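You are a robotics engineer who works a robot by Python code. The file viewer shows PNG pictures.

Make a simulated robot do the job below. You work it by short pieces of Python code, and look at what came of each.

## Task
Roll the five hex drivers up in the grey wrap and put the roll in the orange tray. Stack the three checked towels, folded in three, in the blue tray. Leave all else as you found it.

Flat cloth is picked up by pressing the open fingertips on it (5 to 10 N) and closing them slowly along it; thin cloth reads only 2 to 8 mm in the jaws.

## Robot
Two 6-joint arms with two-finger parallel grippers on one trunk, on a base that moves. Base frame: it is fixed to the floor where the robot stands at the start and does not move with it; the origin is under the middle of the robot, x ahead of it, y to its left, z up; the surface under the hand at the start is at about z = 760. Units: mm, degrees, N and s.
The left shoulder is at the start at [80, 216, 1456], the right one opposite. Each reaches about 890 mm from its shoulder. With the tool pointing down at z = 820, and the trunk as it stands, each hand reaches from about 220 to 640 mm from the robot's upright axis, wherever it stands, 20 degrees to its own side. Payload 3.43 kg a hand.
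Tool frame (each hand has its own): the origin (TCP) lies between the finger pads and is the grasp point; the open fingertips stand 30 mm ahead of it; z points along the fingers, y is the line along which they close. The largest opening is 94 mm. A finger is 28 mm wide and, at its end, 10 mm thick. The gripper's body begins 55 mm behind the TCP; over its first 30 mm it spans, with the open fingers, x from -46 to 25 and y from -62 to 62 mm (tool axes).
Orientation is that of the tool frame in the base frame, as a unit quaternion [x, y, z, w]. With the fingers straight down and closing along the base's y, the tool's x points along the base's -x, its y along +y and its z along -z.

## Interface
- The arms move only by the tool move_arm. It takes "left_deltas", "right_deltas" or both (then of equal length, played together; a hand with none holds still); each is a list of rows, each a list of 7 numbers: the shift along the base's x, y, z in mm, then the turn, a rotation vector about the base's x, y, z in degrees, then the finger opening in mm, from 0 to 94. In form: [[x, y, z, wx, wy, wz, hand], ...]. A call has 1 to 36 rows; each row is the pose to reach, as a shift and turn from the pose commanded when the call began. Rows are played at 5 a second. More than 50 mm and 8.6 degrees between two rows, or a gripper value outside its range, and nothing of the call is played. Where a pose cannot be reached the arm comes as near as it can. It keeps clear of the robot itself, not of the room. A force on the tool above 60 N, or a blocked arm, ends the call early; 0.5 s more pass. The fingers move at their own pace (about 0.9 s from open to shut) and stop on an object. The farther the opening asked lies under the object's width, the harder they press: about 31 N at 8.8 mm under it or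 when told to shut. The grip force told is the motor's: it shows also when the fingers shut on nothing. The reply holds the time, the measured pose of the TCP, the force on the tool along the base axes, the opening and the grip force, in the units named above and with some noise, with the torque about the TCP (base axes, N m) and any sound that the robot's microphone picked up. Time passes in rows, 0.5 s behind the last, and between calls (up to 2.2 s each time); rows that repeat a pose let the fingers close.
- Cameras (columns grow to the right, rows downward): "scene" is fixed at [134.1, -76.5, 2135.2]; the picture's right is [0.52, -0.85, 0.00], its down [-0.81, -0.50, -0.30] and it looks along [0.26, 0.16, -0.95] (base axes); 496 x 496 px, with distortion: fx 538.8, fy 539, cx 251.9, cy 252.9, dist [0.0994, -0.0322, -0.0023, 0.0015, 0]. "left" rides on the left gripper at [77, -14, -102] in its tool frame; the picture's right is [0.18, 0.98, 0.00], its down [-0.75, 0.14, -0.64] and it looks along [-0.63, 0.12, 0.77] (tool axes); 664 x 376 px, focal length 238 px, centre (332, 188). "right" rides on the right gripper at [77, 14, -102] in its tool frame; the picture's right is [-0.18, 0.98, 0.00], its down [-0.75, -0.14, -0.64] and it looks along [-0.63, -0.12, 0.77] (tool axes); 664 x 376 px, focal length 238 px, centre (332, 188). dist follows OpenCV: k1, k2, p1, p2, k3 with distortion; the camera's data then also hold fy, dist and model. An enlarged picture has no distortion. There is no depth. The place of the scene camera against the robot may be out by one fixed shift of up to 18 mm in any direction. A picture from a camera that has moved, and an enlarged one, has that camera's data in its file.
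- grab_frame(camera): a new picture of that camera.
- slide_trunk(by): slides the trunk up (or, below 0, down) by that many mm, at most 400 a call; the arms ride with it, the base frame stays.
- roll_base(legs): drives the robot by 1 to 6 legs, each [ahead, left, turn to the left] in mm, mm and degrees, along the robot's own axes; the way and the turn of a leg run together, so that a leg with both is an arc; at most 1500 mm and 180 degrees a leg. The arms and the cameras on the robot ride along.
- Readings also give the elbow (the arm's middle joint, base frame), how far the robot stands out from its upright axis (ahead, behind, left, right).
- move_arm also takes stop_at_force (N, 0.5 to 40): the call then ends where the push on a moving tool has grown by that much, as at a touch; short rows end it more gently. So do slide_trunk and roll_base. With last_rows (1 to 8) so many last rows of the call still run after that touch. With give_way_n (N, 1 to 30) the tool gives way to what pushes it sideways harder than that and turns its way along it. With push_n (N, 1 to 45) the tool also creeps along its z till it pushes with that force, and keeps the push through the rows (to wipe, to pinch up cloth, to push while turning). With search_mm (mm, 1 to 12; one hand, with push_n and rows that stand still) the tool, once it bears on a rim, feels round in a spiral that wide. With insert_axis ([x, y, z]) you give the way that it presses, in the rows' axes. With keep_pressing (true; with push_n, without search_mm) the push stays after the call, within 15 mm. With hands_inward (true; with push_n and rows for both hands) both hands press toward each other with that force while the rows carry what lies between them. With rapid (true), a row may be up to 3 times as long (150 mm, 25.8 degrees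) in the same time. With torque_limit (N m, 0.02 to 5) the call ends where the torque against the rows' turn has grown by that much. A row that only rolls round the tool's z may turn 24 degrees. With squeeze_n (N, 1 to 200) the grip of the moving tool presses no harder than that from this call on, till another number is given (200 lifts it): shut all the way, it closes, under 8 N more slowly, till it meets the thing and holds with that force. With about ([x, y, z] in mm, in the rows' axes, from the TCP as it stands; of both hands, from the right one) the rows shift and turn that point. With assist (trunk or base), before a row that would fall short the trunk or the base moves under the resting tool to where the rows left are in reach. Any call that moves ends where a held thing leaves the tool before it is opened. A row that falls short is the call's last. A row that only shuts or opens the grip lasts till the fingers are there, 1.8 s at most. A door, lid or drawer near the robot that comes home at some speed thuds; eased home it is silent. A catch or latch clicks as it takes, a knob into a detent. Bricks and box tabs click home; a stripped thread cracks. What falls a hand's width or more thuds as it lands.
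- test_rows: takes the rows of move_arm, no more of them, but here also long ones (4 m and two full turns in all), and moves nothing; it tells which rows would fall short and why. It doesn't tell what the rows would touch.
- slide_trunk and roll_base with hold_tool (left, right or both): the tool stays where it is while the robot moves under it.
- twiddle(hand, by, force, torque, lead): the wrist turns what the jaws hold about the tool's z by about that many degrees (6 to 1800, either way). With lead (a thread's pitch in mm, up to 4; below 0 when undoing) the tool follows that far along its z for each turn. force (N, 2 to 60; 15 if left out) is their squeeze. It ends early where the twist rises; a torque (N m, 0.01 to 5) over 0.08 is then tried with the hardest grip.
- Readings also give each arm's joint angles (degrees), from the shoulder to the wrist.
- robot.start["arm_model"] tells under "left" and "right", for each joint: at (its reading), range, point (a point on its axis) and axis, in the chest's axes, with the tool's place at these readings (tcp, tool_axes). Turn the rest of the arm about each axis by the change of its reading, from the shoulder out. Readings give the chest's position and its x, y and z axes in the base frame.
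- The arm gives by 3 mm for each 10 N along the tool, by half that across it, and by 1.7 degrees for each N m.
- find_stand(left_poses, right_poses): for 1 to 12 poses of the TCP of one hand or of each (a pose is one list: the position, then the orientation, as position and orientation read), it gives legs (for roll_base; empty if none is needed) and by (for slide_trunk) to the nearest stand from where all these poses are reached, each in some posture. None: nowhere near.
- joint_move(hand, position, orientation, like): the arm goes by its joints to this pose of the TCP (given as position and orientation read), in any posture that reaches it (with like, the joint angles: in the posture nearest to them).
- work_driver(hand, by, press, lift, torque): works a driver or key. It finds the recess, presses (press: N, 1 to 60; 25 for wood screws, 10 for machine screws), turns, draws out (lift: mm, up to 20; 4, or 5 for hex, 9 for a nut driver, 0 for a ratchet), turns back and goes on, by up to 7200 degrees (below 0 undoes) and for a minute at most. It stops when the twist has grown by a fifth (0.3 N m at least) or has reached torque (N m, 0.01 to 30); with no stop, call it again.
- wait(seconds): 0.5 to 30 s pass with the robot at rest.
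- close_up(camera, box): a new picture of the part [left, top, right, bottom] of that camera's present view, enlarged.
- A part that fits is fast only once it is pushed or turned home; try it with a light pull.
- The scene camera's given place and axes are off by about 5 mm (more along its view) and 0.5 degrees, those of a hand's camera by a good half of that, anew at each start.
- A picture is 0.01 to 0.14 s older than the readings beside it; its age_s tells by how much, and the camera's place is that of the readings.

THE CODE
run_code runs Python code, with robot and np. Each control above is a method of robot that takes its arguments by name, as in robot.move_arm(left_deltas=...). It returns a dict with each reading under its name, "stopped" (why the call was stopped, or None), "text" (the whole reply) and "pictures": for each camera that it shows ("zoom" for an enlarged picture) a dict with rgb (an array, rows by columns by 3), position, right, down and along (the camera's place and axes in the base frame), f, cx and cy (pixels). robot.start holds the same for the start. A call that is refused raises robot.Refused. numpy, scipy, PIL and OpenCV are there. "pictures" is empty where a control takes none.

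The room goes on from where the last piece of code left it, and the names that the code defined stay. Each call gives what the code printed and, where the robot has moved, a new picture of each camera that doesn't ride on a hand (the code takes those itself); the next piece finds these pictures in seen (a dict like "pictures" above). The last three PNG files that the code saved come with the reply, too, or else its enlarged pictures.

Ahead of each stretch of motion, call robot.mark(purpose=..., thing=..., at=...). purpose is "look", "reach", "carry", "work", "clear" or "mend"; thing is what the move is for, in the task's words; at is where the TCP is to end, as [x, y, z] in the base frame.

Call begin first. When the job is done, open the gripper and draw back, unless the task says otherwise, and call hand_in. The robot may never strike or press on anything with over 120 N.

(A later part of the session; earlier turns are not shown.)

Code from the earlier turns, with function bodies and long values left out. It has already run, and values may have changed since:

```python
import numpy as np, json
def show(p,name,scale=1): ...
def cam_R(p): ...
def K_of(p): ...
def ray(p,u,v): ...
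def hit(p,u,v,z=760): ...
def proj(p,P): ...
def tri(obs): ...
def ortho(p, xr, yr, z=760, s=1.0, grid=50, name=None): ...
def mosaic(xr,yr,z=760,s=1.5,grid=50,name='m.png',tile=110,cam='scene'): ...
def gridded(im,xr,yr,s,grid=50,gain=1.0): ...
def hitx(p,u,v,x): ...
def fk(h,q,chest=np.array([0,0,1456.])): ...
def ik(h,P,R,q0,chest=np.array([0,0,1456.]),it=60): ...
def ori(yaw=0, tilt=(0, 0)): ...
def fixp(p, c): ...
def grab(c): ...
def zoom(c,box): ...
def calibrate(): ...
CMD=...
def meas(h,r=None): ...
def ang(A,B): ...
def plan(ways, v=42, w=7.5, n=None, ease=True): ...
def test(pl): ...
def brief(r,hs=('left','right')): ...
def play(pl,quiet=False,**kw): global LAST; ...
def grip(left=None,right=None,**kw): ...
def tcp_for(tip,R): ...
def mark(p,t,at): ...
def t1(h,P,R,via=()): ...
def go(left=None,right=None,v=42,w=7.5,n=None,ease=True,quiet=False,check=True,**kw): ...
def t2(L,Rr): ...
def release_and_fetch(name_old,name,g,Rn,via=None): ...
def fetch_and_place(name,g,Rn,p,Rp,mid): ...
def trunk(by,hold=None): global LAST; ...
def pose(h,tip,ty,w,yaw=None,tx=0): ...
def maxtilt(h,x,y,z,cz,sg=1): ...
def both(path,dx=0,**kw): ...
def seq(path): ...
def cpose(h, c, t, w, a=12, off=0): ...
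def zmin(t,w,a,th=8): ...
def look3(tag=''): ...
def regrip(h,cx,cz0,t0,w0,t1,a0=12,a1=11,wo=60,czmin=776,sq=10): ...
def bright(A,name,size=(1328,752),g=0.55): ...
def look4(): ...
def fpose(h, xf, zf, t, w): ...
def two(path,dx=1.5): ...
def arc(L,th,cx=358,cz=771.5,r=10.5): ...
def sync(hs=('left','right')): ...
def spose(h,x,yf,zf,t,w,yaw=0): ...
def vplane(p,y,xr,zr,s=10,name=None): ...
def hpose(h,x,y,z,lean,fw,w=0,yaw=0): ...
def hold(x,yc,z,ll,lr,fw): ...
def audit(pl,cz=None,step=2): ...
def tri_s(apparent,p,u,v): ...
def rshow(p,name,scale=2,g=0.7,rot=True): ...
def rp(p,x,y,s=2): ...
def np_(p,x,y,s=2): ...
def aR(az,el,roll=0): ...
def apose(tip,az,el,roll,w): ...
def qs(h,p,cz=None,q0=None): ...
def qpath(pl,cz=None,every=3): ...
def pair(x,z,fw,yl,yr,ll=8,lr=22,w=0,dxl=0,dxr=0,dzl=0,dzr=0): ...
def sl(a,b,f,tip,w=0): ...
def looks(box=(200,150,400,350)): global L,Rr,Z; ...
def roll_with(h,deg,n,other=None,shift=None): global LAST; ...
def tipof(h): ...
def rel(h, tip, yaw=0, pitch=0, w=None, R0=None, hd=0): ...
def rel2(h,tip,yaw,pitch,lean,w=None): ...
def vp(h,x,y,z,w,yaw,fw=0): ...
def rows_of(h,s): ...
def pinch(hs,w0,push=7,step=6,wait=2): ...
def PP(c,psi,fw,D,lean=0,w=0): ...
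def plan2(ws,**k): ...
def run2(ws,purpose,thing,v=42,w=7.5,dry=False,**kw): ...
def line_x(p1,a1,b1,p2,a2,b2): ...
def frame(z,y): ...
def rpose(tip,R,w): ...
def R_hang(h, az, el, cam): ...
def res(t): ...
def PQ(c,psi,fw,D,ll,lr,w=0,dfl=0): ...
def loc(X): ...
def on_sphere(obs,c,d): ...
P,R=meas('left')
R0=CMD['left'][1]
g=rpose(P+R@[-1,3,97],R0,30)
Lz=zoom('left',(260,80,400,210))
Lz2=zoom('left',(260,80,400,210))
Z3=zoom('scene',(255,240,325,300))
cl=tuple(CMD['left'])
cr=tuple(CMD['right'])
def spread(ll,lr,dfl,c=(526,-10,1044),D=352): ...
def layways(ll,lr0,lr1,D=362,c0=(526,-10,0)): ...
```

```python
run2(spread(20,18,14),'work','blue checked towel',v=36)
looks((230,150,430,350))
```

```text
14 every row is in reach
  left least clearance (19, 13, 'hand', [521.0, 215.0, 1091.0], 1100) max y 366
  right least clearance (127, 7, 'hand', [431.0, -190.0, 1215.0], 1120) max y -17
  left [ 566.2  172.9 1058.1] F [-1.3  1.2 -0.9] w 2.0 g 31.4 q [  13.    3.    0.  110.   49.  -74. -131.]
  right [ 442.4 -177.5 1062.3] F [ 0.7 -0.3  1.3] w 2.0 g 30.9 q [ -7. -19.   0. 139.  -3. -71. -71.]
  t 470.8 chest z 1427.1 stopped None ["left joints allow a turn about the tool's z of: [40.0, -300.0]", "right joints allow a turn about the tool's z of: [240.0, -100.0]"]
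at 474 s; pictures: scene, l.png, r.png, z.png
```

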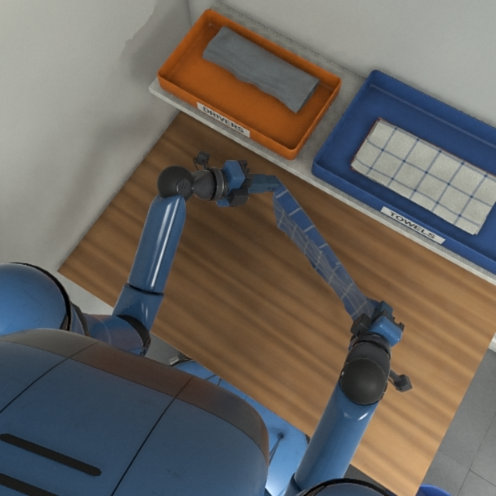

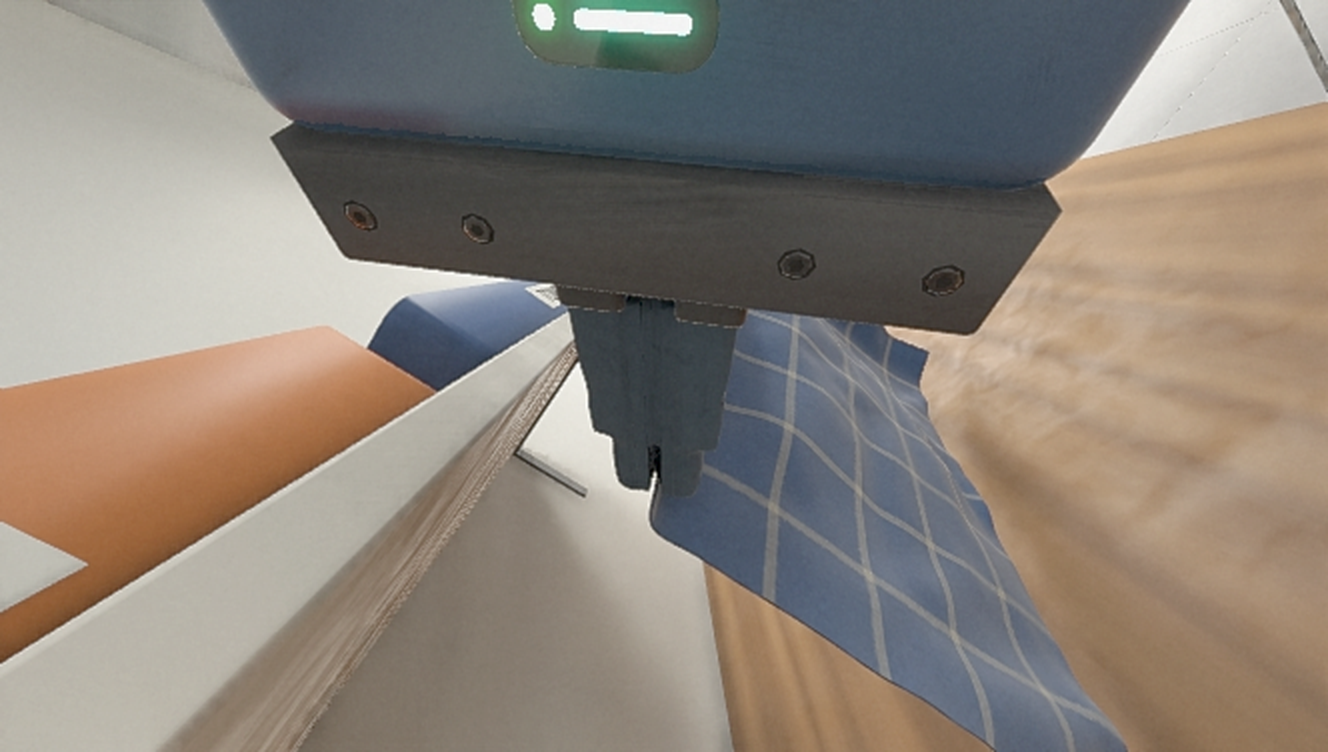

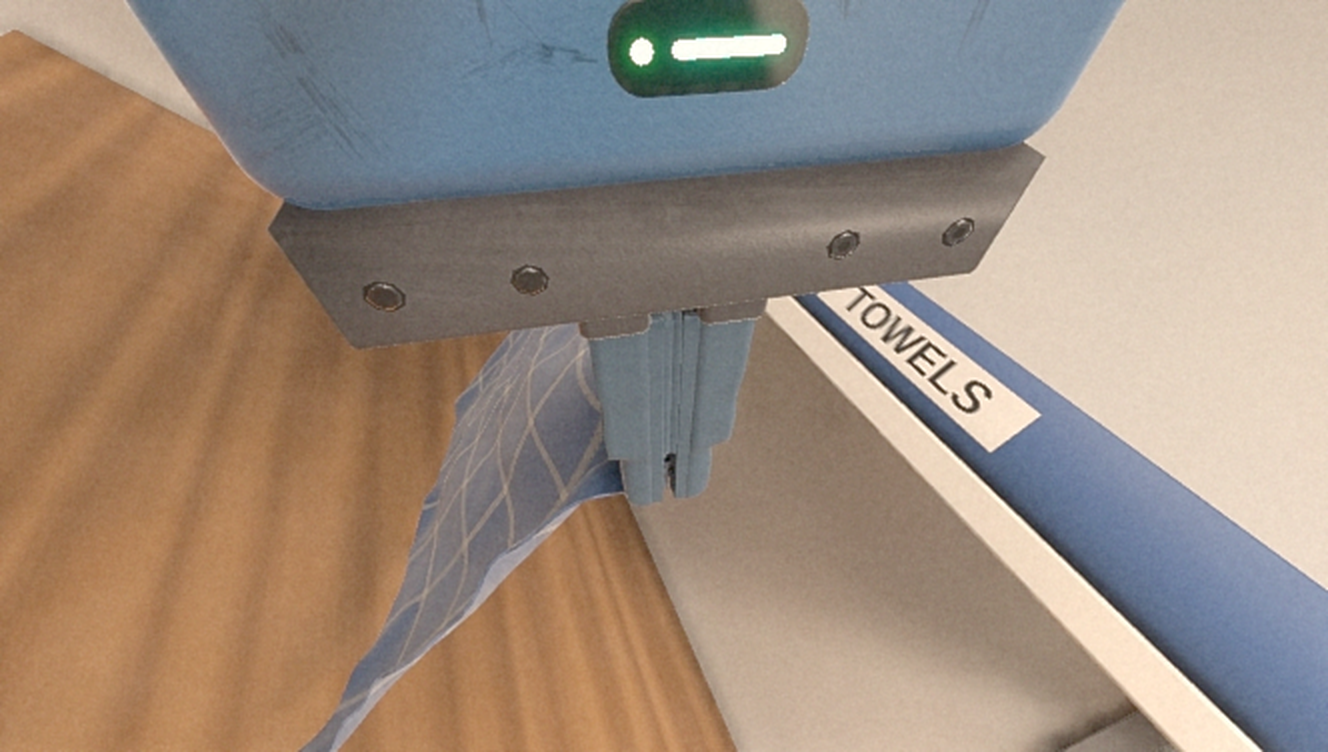

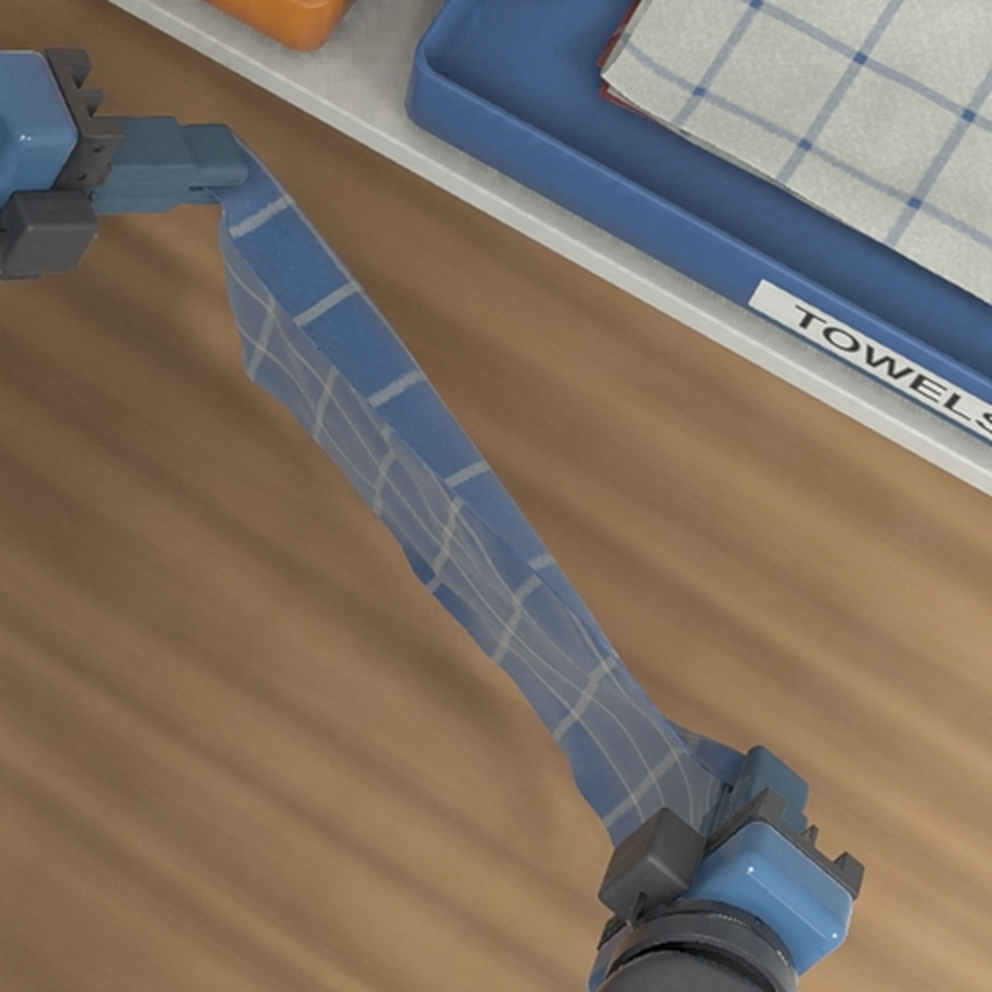

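```python
Z3=zoom('scene',(320,250,410,340)); rshow(Z3,'z3.png',2,0.7,False)
Rz=zoom('right',(330,0,560,230)); rshow(Rz,'r.png',2,0.6)
Lz=zoom('left',(80,0,350,240)); rshow(Lz,'lz.png',2,0.6)
```

```text
at 474 s; pictures: z3.png, r.png, lz.png
```

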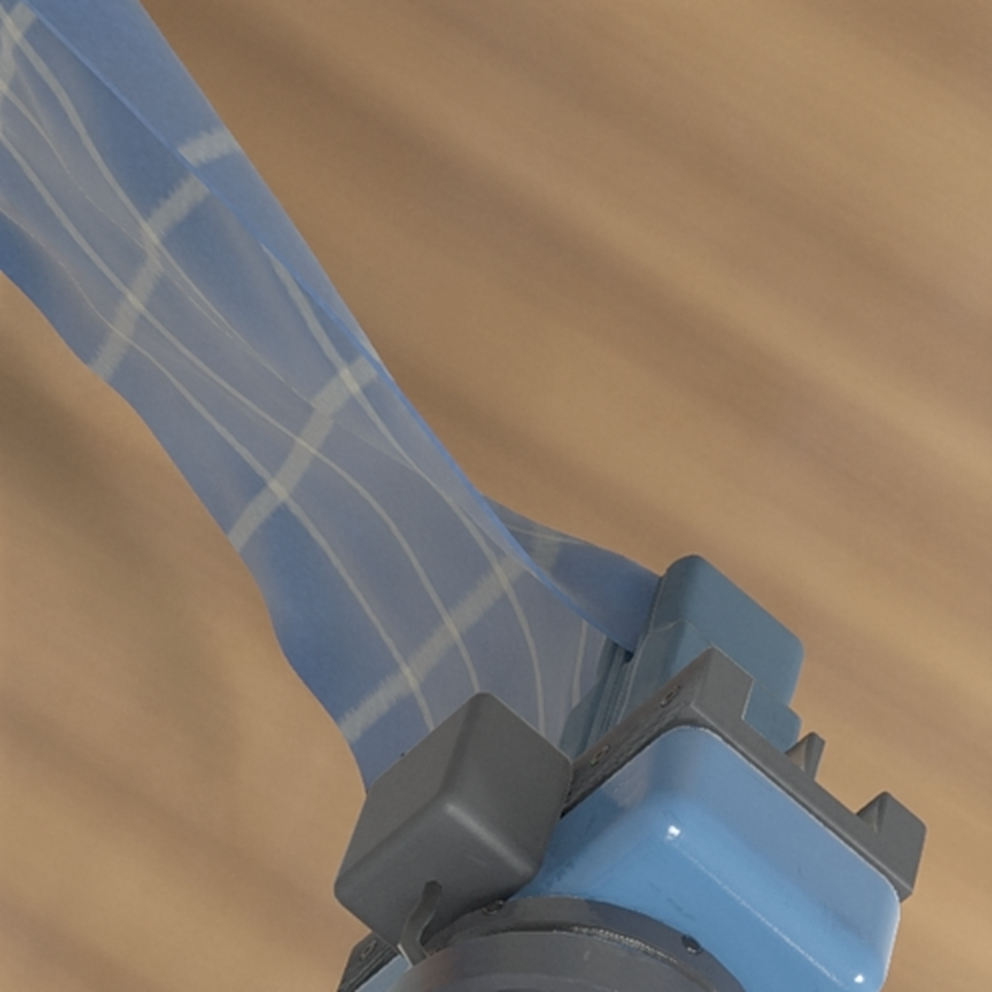

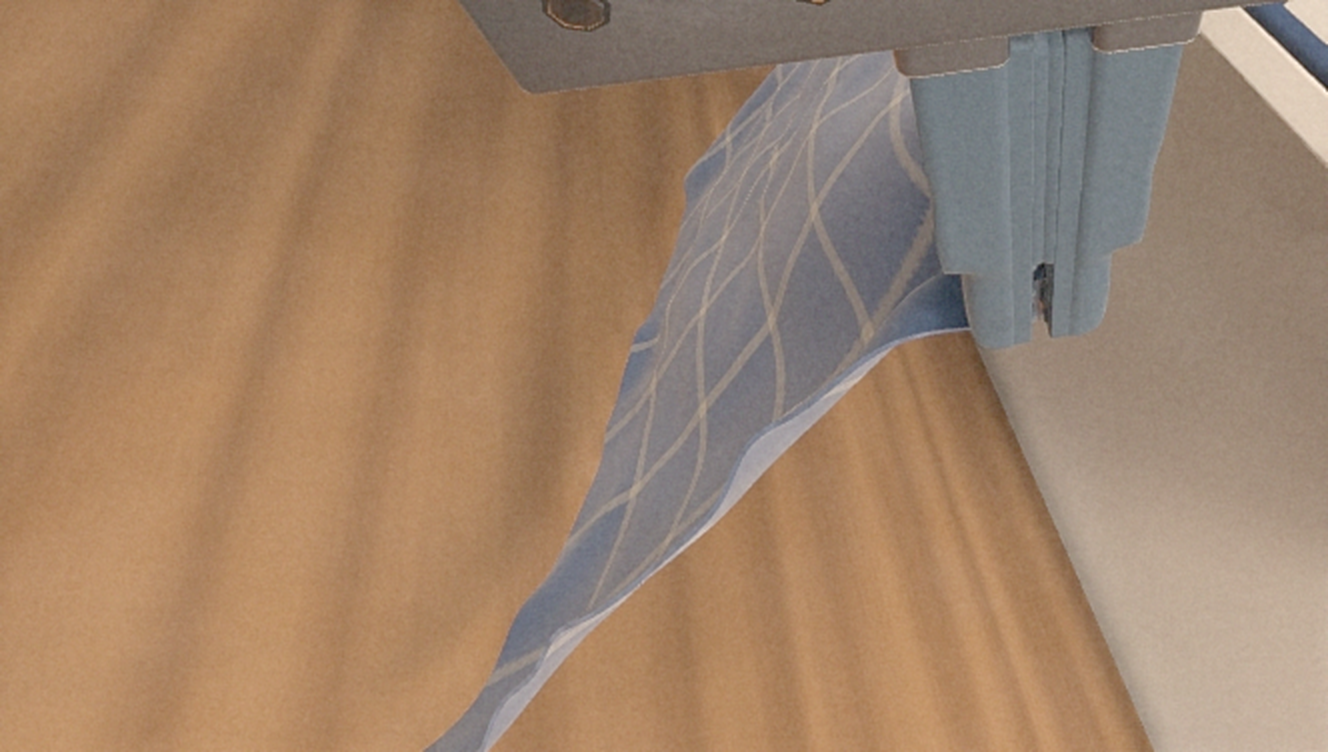

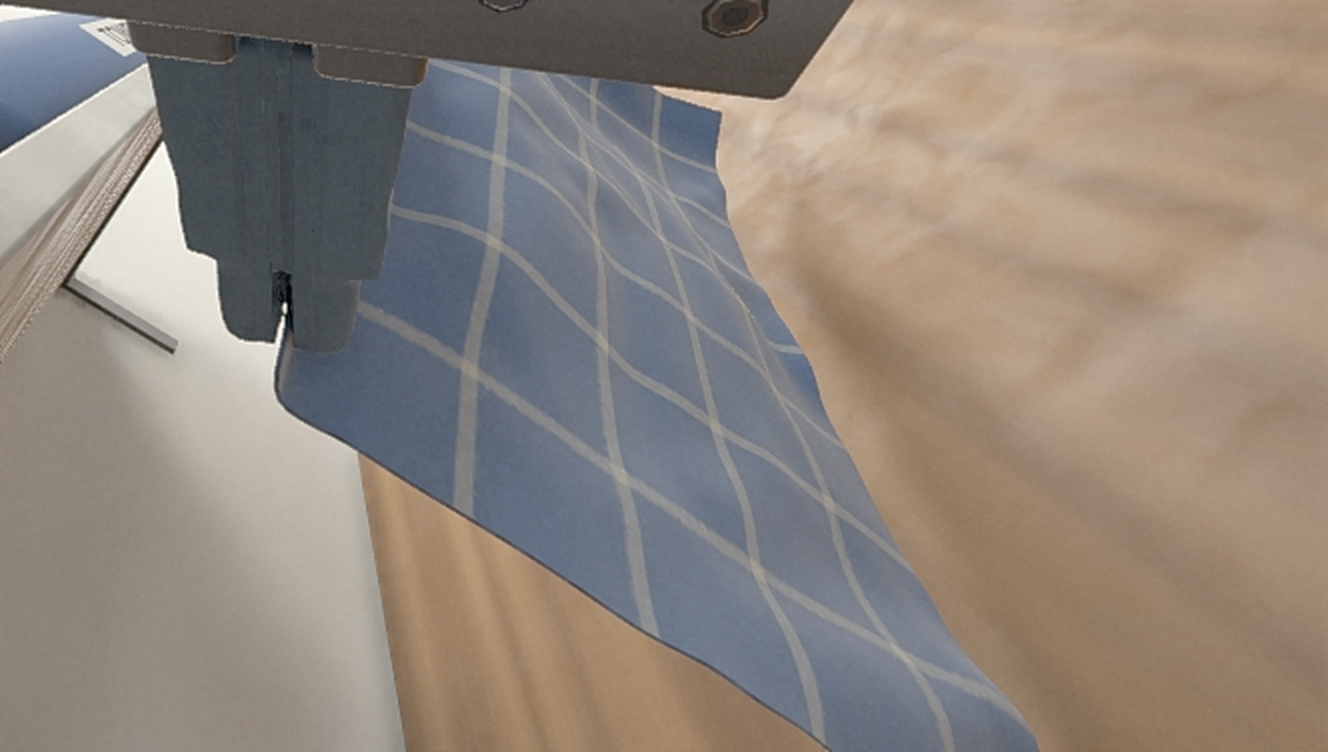

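```python
run2(layways(20,18,18,D=365),'work','blue checked towel',v=[26,28,32,30,22])
m=mosaic((170,680),(-280,340),762,s=1.8)
L=grab('left'); rshow(L,'l.png',2,0.7)
Rr=grab('right'); rshow(Rr,'r.png',2,0.7)
```

```text
14 every row is in reach
  left least clearance (28, 0, 'hand', [514.0, 220.0, 1085.0], 1100) max y 399
  right least clearance (47, 13, 'hand', [180.0, -111.0, 865.0], 700) max y -53
  left [341.7 260.8 803.4] F [ 0.9 -1.2  1. ] w 2.0 g 30.7 q [  28.  -12.    0.   95.   24.  -90. -142.]
  right [207.8 -99.  801.8] F [0.8 1.1 1.6] w 2.0 g 30.6 q [-62. -39.   0. 110. -21. -52.  -0.]
  t 477.0 chest z 1427.1 stopped None ["left joints allow a turn about the tool's z of: [30.0, -310.0]", "right joints allow a turn about the tool's z of: [50.0, -170.0]"]
at 477 s; pictures: scene, m.png, l.png, r.png
```

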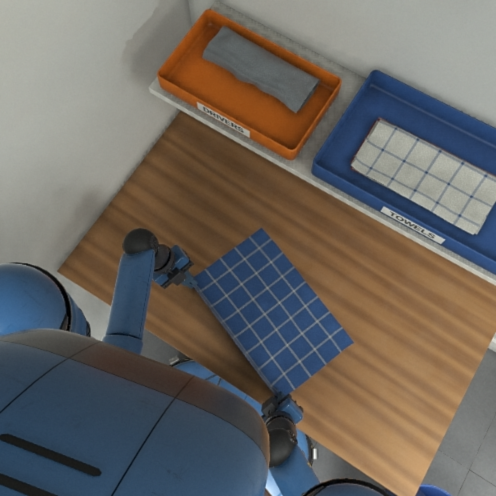

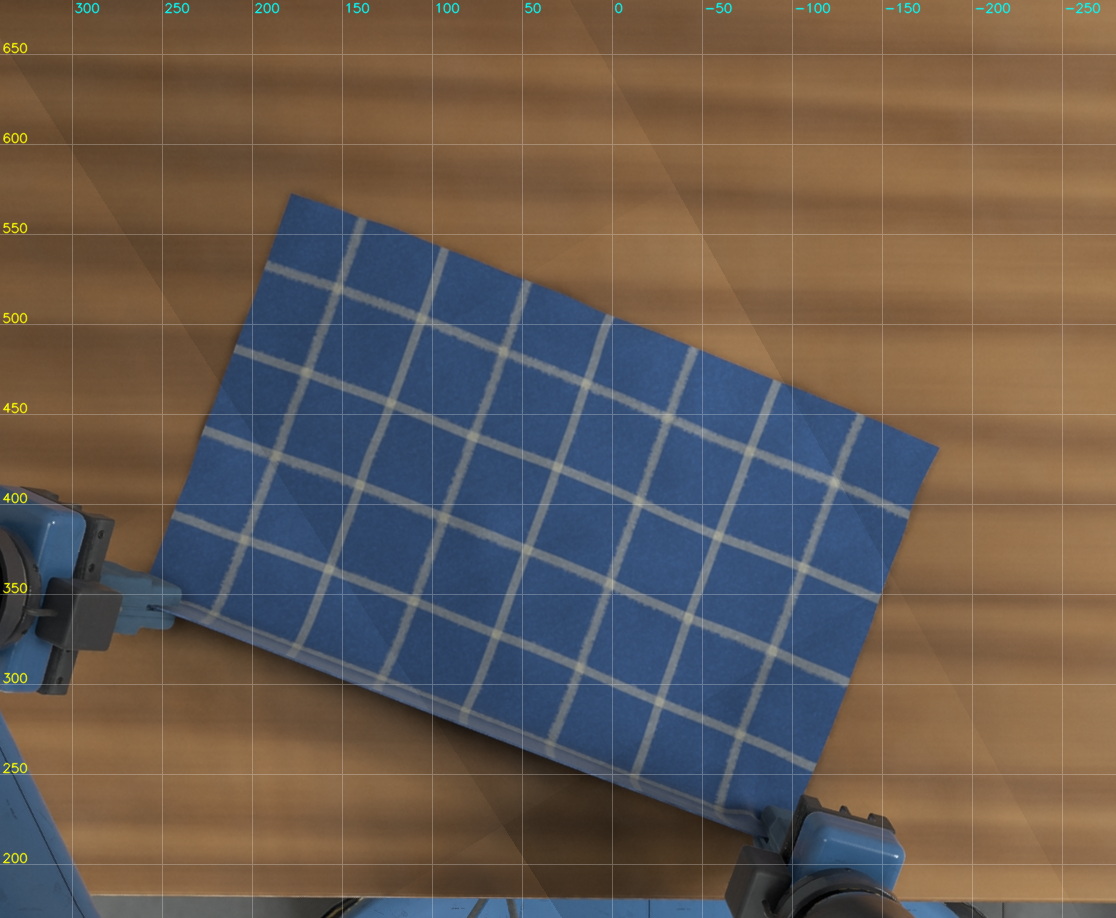

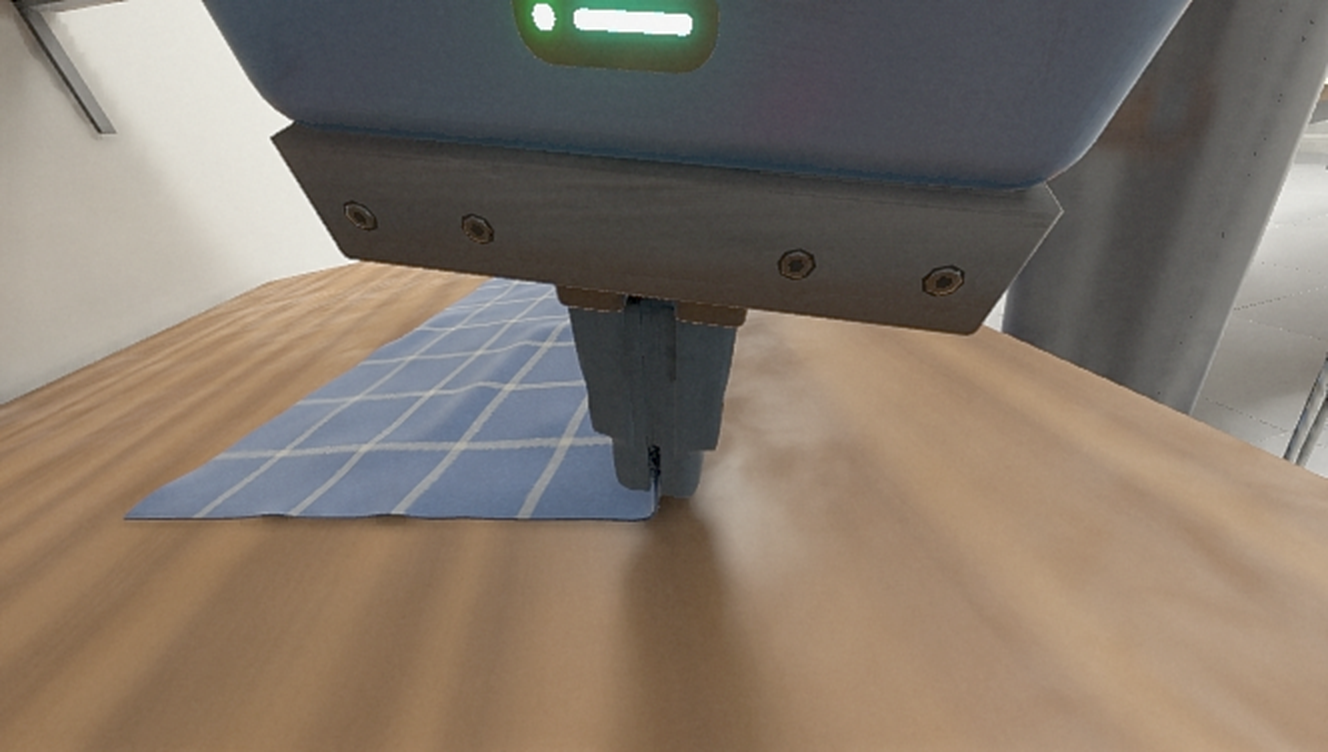

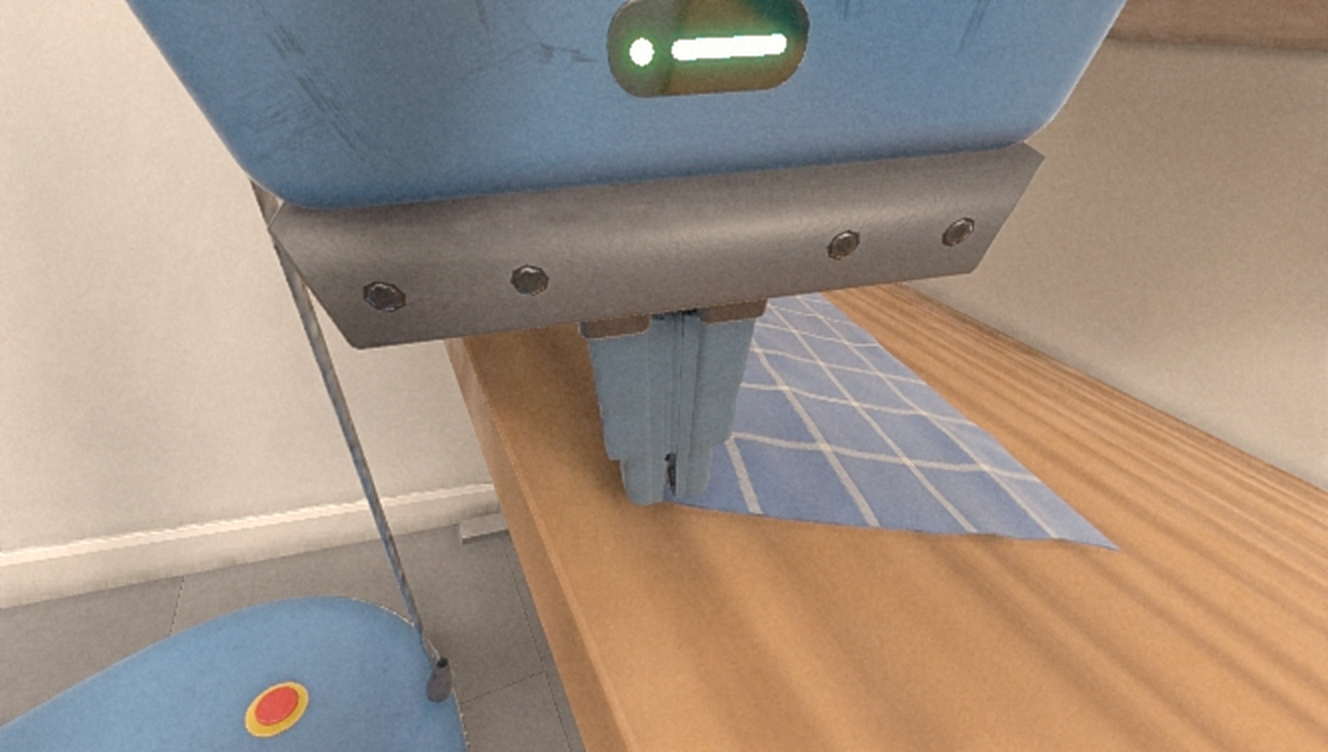

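```python
def mp(px,py,xr=(170,680),yr=(-280,340),s=1.8): return np.array([xr[1]-py/s,yr[1]-px/s])
FR=mp(939,448);FL=mp(292,193);E=mp(815,770)
u=(FL-FR)/np.linalg.norm(FL-FR);wv=(E-FR)/np.linalg.norm(E-FR);print(FR,FL,np.linalg.norm(FL-FR),u,wv,u@wv)
YW=np.degrees(np.arctan2(-wv[1],-wv[0]));print(YW)
pf=FR+126*u+32*wv;pn=FR+126*u+244*wv;print(pf,pn)
tl=tipof('left');tr=tipof('right');u3=np.r_[u,0];w3=np.r_[wv,0]
cl=tuple(CMD['left']);cr=tuple(CMD['right'])
gl=vp('left',*pn,800,44,YW);gr=vp('right',*pf,800,44,YW+180)
ws=[(rpose(tl+u3*22+w3*3+[0,0,14],cl[1],24),rpose(tr-u3*20+w3*3+[0,0,14],cr[1],24)),
    (sl(cl,gl,0.12,tl+u3*22+[0,0,55],30),sl(cr,gr,0.12,tr-u3*24-w3*10+[0,0,55],30)),
    (sl(cl,gl,0.6,(305,150,845),44),sl(cr,gr,0.6,(345,-115,845),44)),
    (gl,gr)]
sv={h:list(CMD[h]) for h in CMD}
for h in CMD: CMD[h][2]=22
pl=run2(ws,'','',v=[16,26,40,36],dry=True)
for h in CMD: CMD[h]=sv[h]
print(test({'left':[vp('left',*pn,763,44,YW)],'right':[vp('right',*pf,763,44,YW+180)]}))
```

```text
[ 431.1 -181.7] [572.8 177.8] 386.3544397136129 [0.4 0.9] [-0.9  0.4] -0.00784292871450131
-21.06135446121275
[447.4 -52.9] [249.6  23.2]
16 every row is in reach
  left least clearance (51, 0, 'hand', [338.0, 300.0, 869.0], 700) max y 420
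  right least clearance (49, 0, 'hand', [174.0, -118.0, 867.0], 700) max y 5
  left 0 [  29.  -11.    0.   94.   23.  -91. -143.] 0.0
  left 4 [  27.  -14.    0.  108.   20.  -96. -119.] 0.0
  left 8 [  2. -24.   0. 119.  11. -88. -67.] 0.0
  left 12 [-32. -22.   0. 117.   1. -89.  -6.] 0.0
  left 15 [-49. -16.   0. 106.   0. -91.  28.] 0.0
  right 0 [-62. -40.   0. 111. -21. -52.  -1.] 0.0
  right 4 [-32. -42.   0. 124.   0. -60. -59.] 0.0
  right 8 [ -16.  -24.    0.  119.    7.  -83. -101.] 0.0
  right 12 [ -19.   -5.    0.  102.    4.  -93. -124.] 0.0
  right 15 [ -24.    8.    0.   82.    0.  -90. -135.] 0.0
every row is in reach
at 477 s; pictures: scene
```

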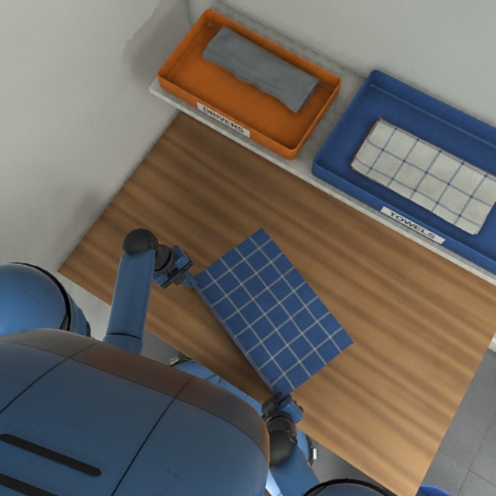

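```python
gl=vp('left',*pn,808,44,YW);gr=vp('right',*pf,808,44,YW+180)
ws[-1]=(gl,gr)
mark('clear','blue checked towel',ws[1][0][0])
grip(left=22,right=22)
run2(ws,'reach','blue checked towel',v=[16,26,40,36])
m=mosaic((170,680),(-280,340),762,s=1.8)
L=grab('left'); rshow(L,'l.png',2,0.7)
Rr=grab('right'); rshow(Rr,'r.png',2,0.7)
```

```text
left [342.5 261.4 803.1] F [0.6 0.2 0.5] w 21.8 g 0.0 q [  28.  -12.    0.   95.   24.  -90. -142.]
  right [208.  -98.9 802.4] F [ 0.6 -0.6  1.4] w 21.8 g 0.1 q [-62. -39.   0. 110. -21. -52.  -1.]
  t 478.0 chest z 1427.1 stopped None ["left joints allow a turn about the tool's z of: [30.0, -310.0]", "right joints allow a turn about the tool's z of: [50.0, -170.0]"]
16 every row is in reach
  left least clearance (51, 0, 'hand', [338.0, 300.0, 869.0], 700) max y 420
  right least clearance (49, 0, 'hand', [174.0, -118.0, 867.0], 700) max y 5
  left [248.5  22.8 837.8] F [ 1.5  2.  -0.4] w 43.2 g 0.1 q [-49. -16.   0. 108.   0. -92.  28.]
  right [446.9 -52.5 837.5] F [-0.3 -1.5  2.7] w 43.6 g 0.1 q [ -24.    7.    0.   84.    0.  -91. -135.]
  t 481.7 chest z 1427.1 stopped None ["left joints allow a turn about the tool's z of: [200.0, -140.0]", "right joints allow a turn about the tool's z of: [300.0, -30.0]"]
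at 482 s; pictures: scene, m.png, l.png, r.png
```

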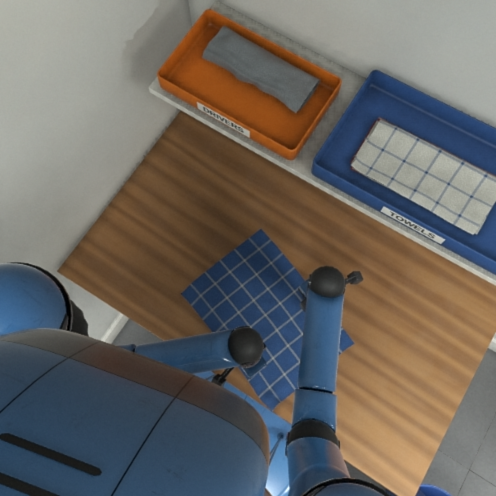

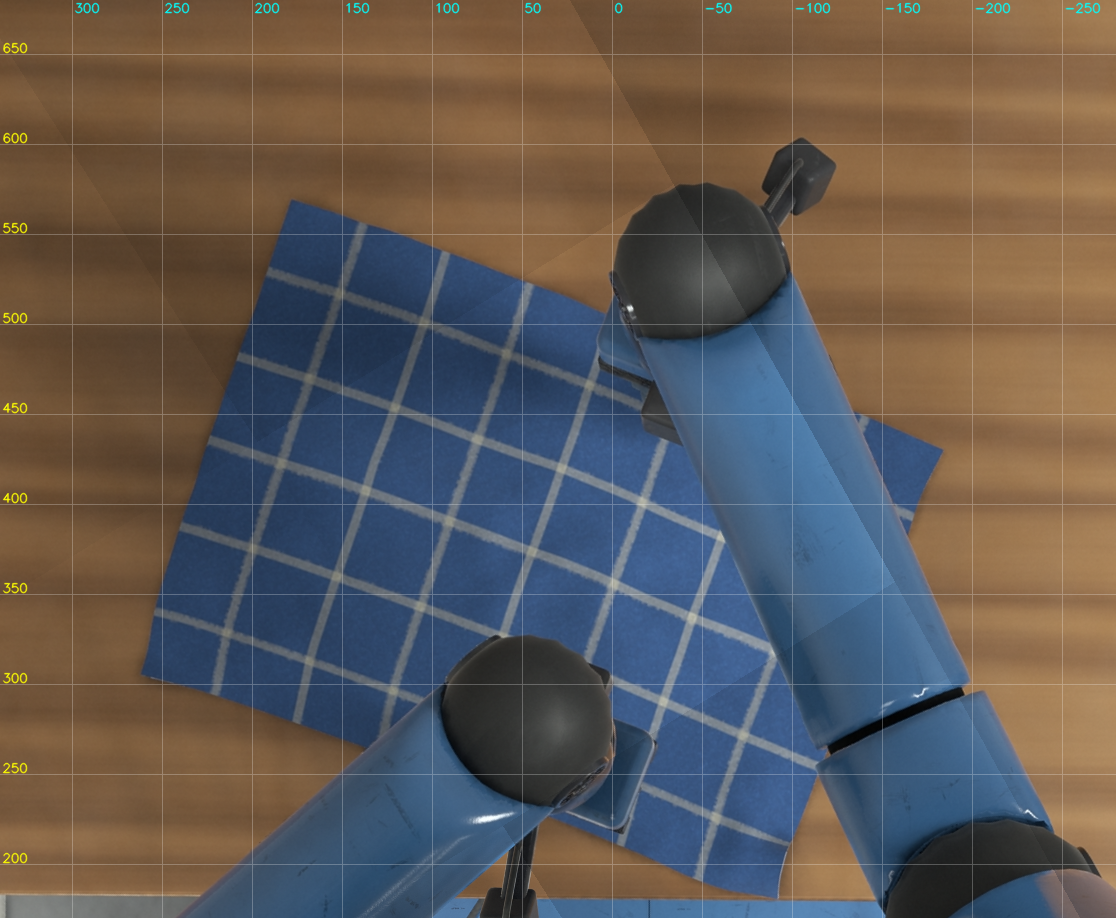

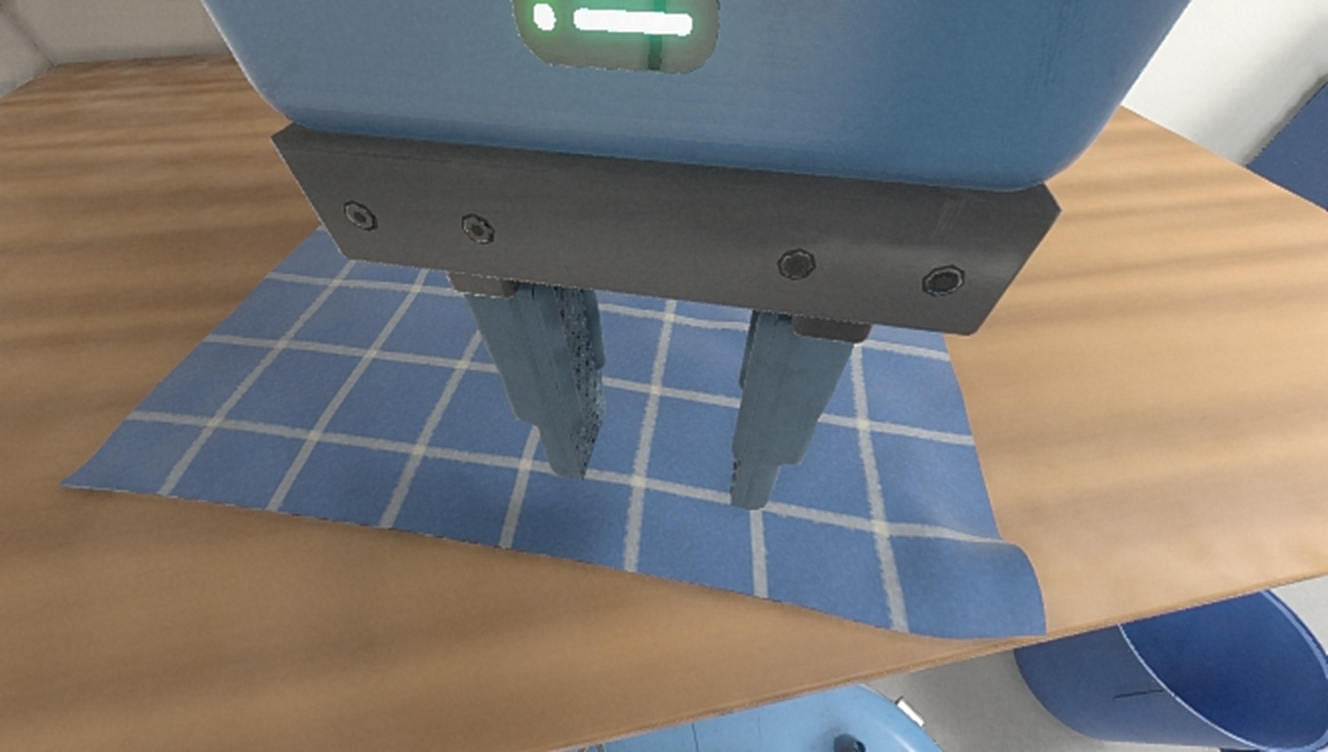

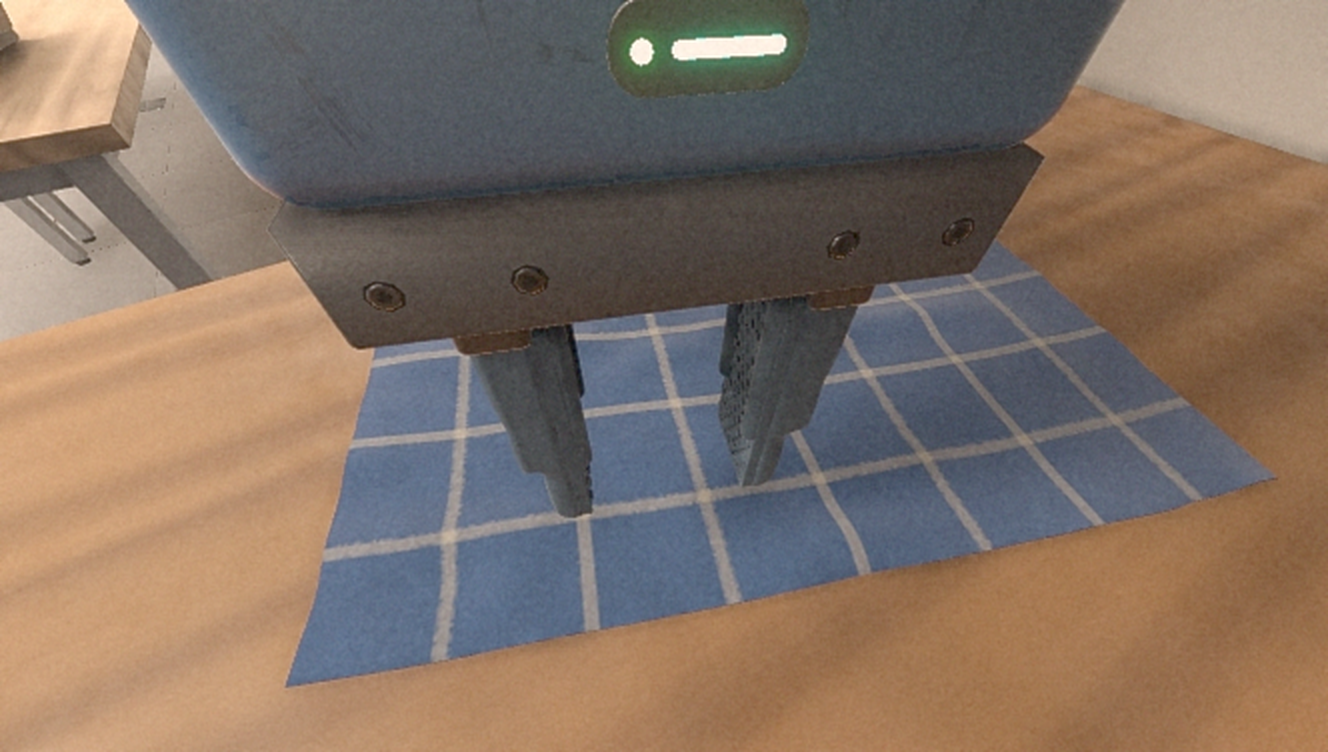

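```python
def H(p,x,y,z=762): return hit(*rp(p,x,y),z)[:2]
ln=dict(s3=H(L,630,570),s2=H(L,760,598),s1=H(L,900,630),s4=H(L,505,547),c=H(L,1046,633),cl=H(L,62,486),x3=H(L,638,483),e2=H(L,974,440),e1=H(L,1000,541))
rn=dict(s3=H(Rr,735,602),s2=H(Rr,592,629),s1=H(Rr,438,660),s4=H(Rr,864,574),c=H(Rr,286,686),cl=H(Rr,1277,478),x3=H(Rr,705,495),e1=H(Rr,324,554),e2=H(Rr,353,443))
print(ln);print(rn)
for nm,D in(('near',ln),('far',rn)):
    uu=D['s4']-D['s2'];uu/=np.linalg.norm(uu);print(nm,'heading',np.degrees(np.arctan2(-uu[0],uu[1])),'c->s3',np.linalg.norm(D['s3']-D['c']),'len',np.linalg.norm(D['cl']-D['c']),'e2->s3',(D['s3']-D['e2'])@uu)
print('width',np.linalg.norm(ln['s3']-rn['s3']))
ww=ln['s3']-rn['s3'];ww/=np.linalg.norm(ww);uu=np.array([ww[1],-ww[0]]);print(uu,np.degrees(np.arctan2(-ww[1],-ww[0])))
pn2=ln['s3']-18*uu-32*ww;pf2=rn['s3']-18*uu+32*ww;print(pn2,pf2,pn,pf)
```

```text
{'s3': array([228.9,  38.8]), 's2': array([211. ,  -4.2]), 's1': array([192.6, -47. ]), 's4': array([245.9,  83.3]), 'c': array([182.6, -94.2]), 'cl': array([305.3, 260.9]), 'x3': array([262.2,  30.6]), 'e2': array([ 254.7, -115.4]), 'e1': array([213.1, -98.6])}
{'s3': array([486.5, -47.1]), 's2': array([467.9, -92.6]), 's1': array([ 449.8, -138.4]), 's4': array([503.6,  -2.3]), 'c': array([ 431.8, -180.3]), 'cl': array([566.9, 170.5]), 'x3': array([448.6, -32.8]), 'e1': array([ 393.7, -164.5]), 'e2': array([ 348.8, -147.1])}
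near heading -21.733724565075676 c->s3 140.79497294025657 len 375.6760058676122 e2->s3 133.6555987261412
far heading -21.552673780497106 c->s3 144.04403296167177 len 375.93041020842713 e2->s3 143.66509020714147
width 271.6285387000028
[0.3 0.9] -18.433331450679383
[253.5  11.6] [450.5 -54. ] [249.6  23.2] [447.4 -52.9]
at 482 s; pictures: none, as the robot has not moved
```

```python
YW=-19.5
gl=vp('left',*pn2,765,44,YW);gr=vp('right',*pf2,765,44,YW+180)
ml=vp('left',*pn2,780,44,YW);mr=vp('right',*pf2,780,44,YW+180)
run2([(ml,mr),(gl,gr)],'reach','blue checked towel',v=[22,14])
mark('work','blue checked towel',gl[0])
r=pinch(('left','right'),44)
L=grab('left'); rshow(L,'l.png',2,0.7)
Rr=grab('right'); rshow(Rr,'r.png',2,0.7)
```

```text
4 every row is in reach
  left least clearance (47, 3, 'hand', [254.0, 12.0, 865.0], 700) max y 306
  right least clearance (47, 3, 'hand', [450.0, -54.0, 865.0], 700) max y 5
  left [252.2  11.8 794.6] F [0.3 0.4 0.6] w 43.2 g 0.1 q [-50. -13.   0.  98.   0. -85.  30.]
  right [450.1 -53.9 794.2] F [ 0.3 -1.   2.8] w 43.6 g 0.1 q [ -24.    9.    0.   74.    0.  -83. -137.]
  t 482.7 chest z 1427.1 stopped None ["left joints allow a turn about the tool's z of: [200.0, -140.0]", "right joints allow a turn about the tool's z of: [310.0, -30.0]"]
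  left [252.3  10.5 791.8] F [0.8 0.8 6.5] w 2.2 g 30.7 q [-50. -13.   0.  97.  -0. -84.  30.]
  right [450.  -54.  791.3] F [-0.4 -1.6  6.8] w 2.7 g 3.4 q [ -24.    9.    0.   73.    0.  -82. -137.]
  t 491.1 chest z 1427.1 stopped None ["left joints allow a turn about the tool's z of: [200.0, -140.0]", "right joints allow a turn about the tool's z of: [310.0, -30.0]"]
at 491 s; pictures: scene, l.png, r.png
```

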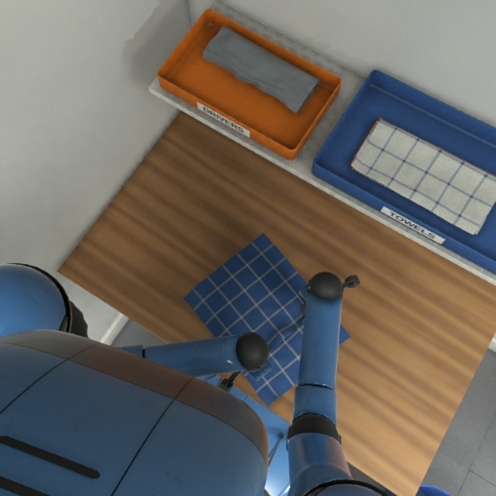

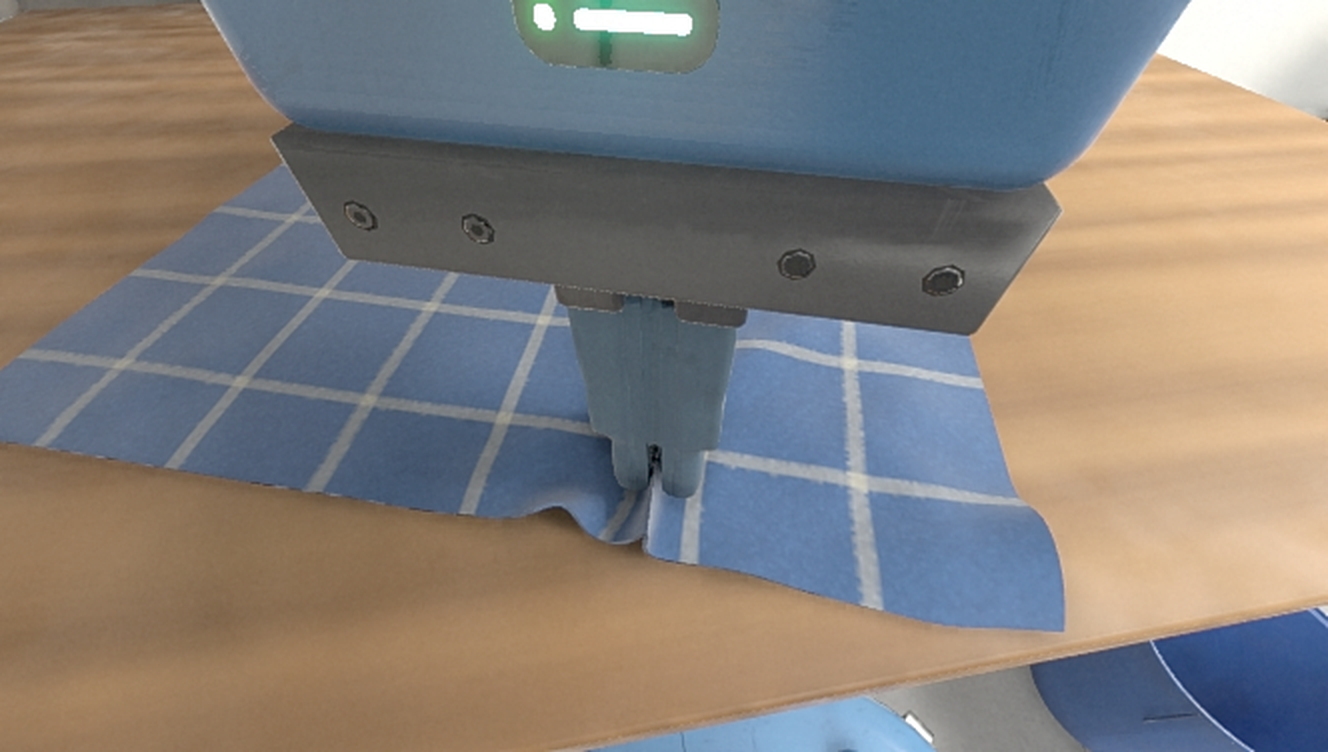

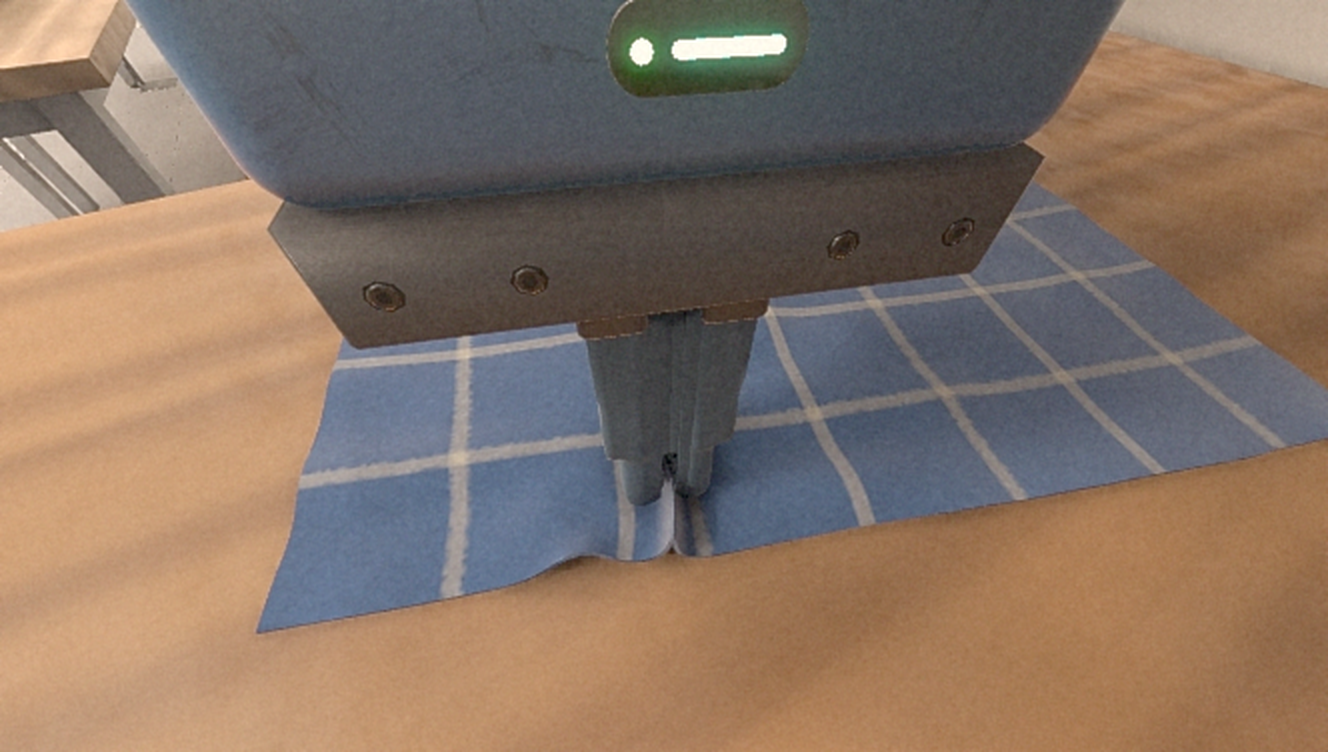

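```python
r=robot.grab_frame(camera='right');print({k:r[k] for k in r if 'width' in k or 'grasp' in k})
tl=tipof('left');tr=tipof('right');c=(tl+tr)/2;D0=np.linalg.norm(tl-tr);ps=np.degrees(np.arctan2(-(tl-tr)[0],(tl-tr)[1]));print(c,D0,ps,CMD['left'][2],CMD['right'][2])
Dw=D0+3
ws=[PP(c+[4,6,40],ps-1,0,D0+1),PP((400,-15,900),54,8,D0+2),PP((460,-45,1010),22,20,Dw),PP((517,-80,1110),0,33,Dw)]
pl=run2(ws,'','',v=[22,34,38,38],dry=True)
```

```text
{}
[351.1 -21.8 761.5] 207.95622135439947 71.93098639900929 0.0 0.0
15 every row is in reach
  left least clearance (54, 0, 'hand', [253.0, 12.0, 872.0], 700) max y 303
  right least clearance (54, 0, 'hand', [450.0, -52.0, 872.0], 700) max y 8
  left 0 [-50. -13.   0.  99.   0. -86.  30.] 0.0
  left 4 [ -44.  -12.    0.  116.   -6. -105.   11.] 0.0
  left 8 [ -39.   -2.    0.  123.  -16. -115.  -25.] 0.0
  left 12 [ -33.    9.    0.  126.  -19. -113.  -59.] 0.0
  left 14 [ -32.   15.    0.  125.  -18. -110.  -69.] 0.0
  right 0 [ -24.    9.    0.   75.    0.  -84. -137.] 0.0
  right 4 [ -19.    8.    0.   94.    4.  -98. -129.] 0.0
  right 8 [ -10.    6.    0.  114.    6. -105. -112.] 0.0
  right 12 [  -6.    6.    0.  130.    1. -109.  -93.] 0.0
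  right 14 [  -6.    9.    0.  135.   -3. -110.  -86.] 0.0
at 491 s; pictures: scene
```

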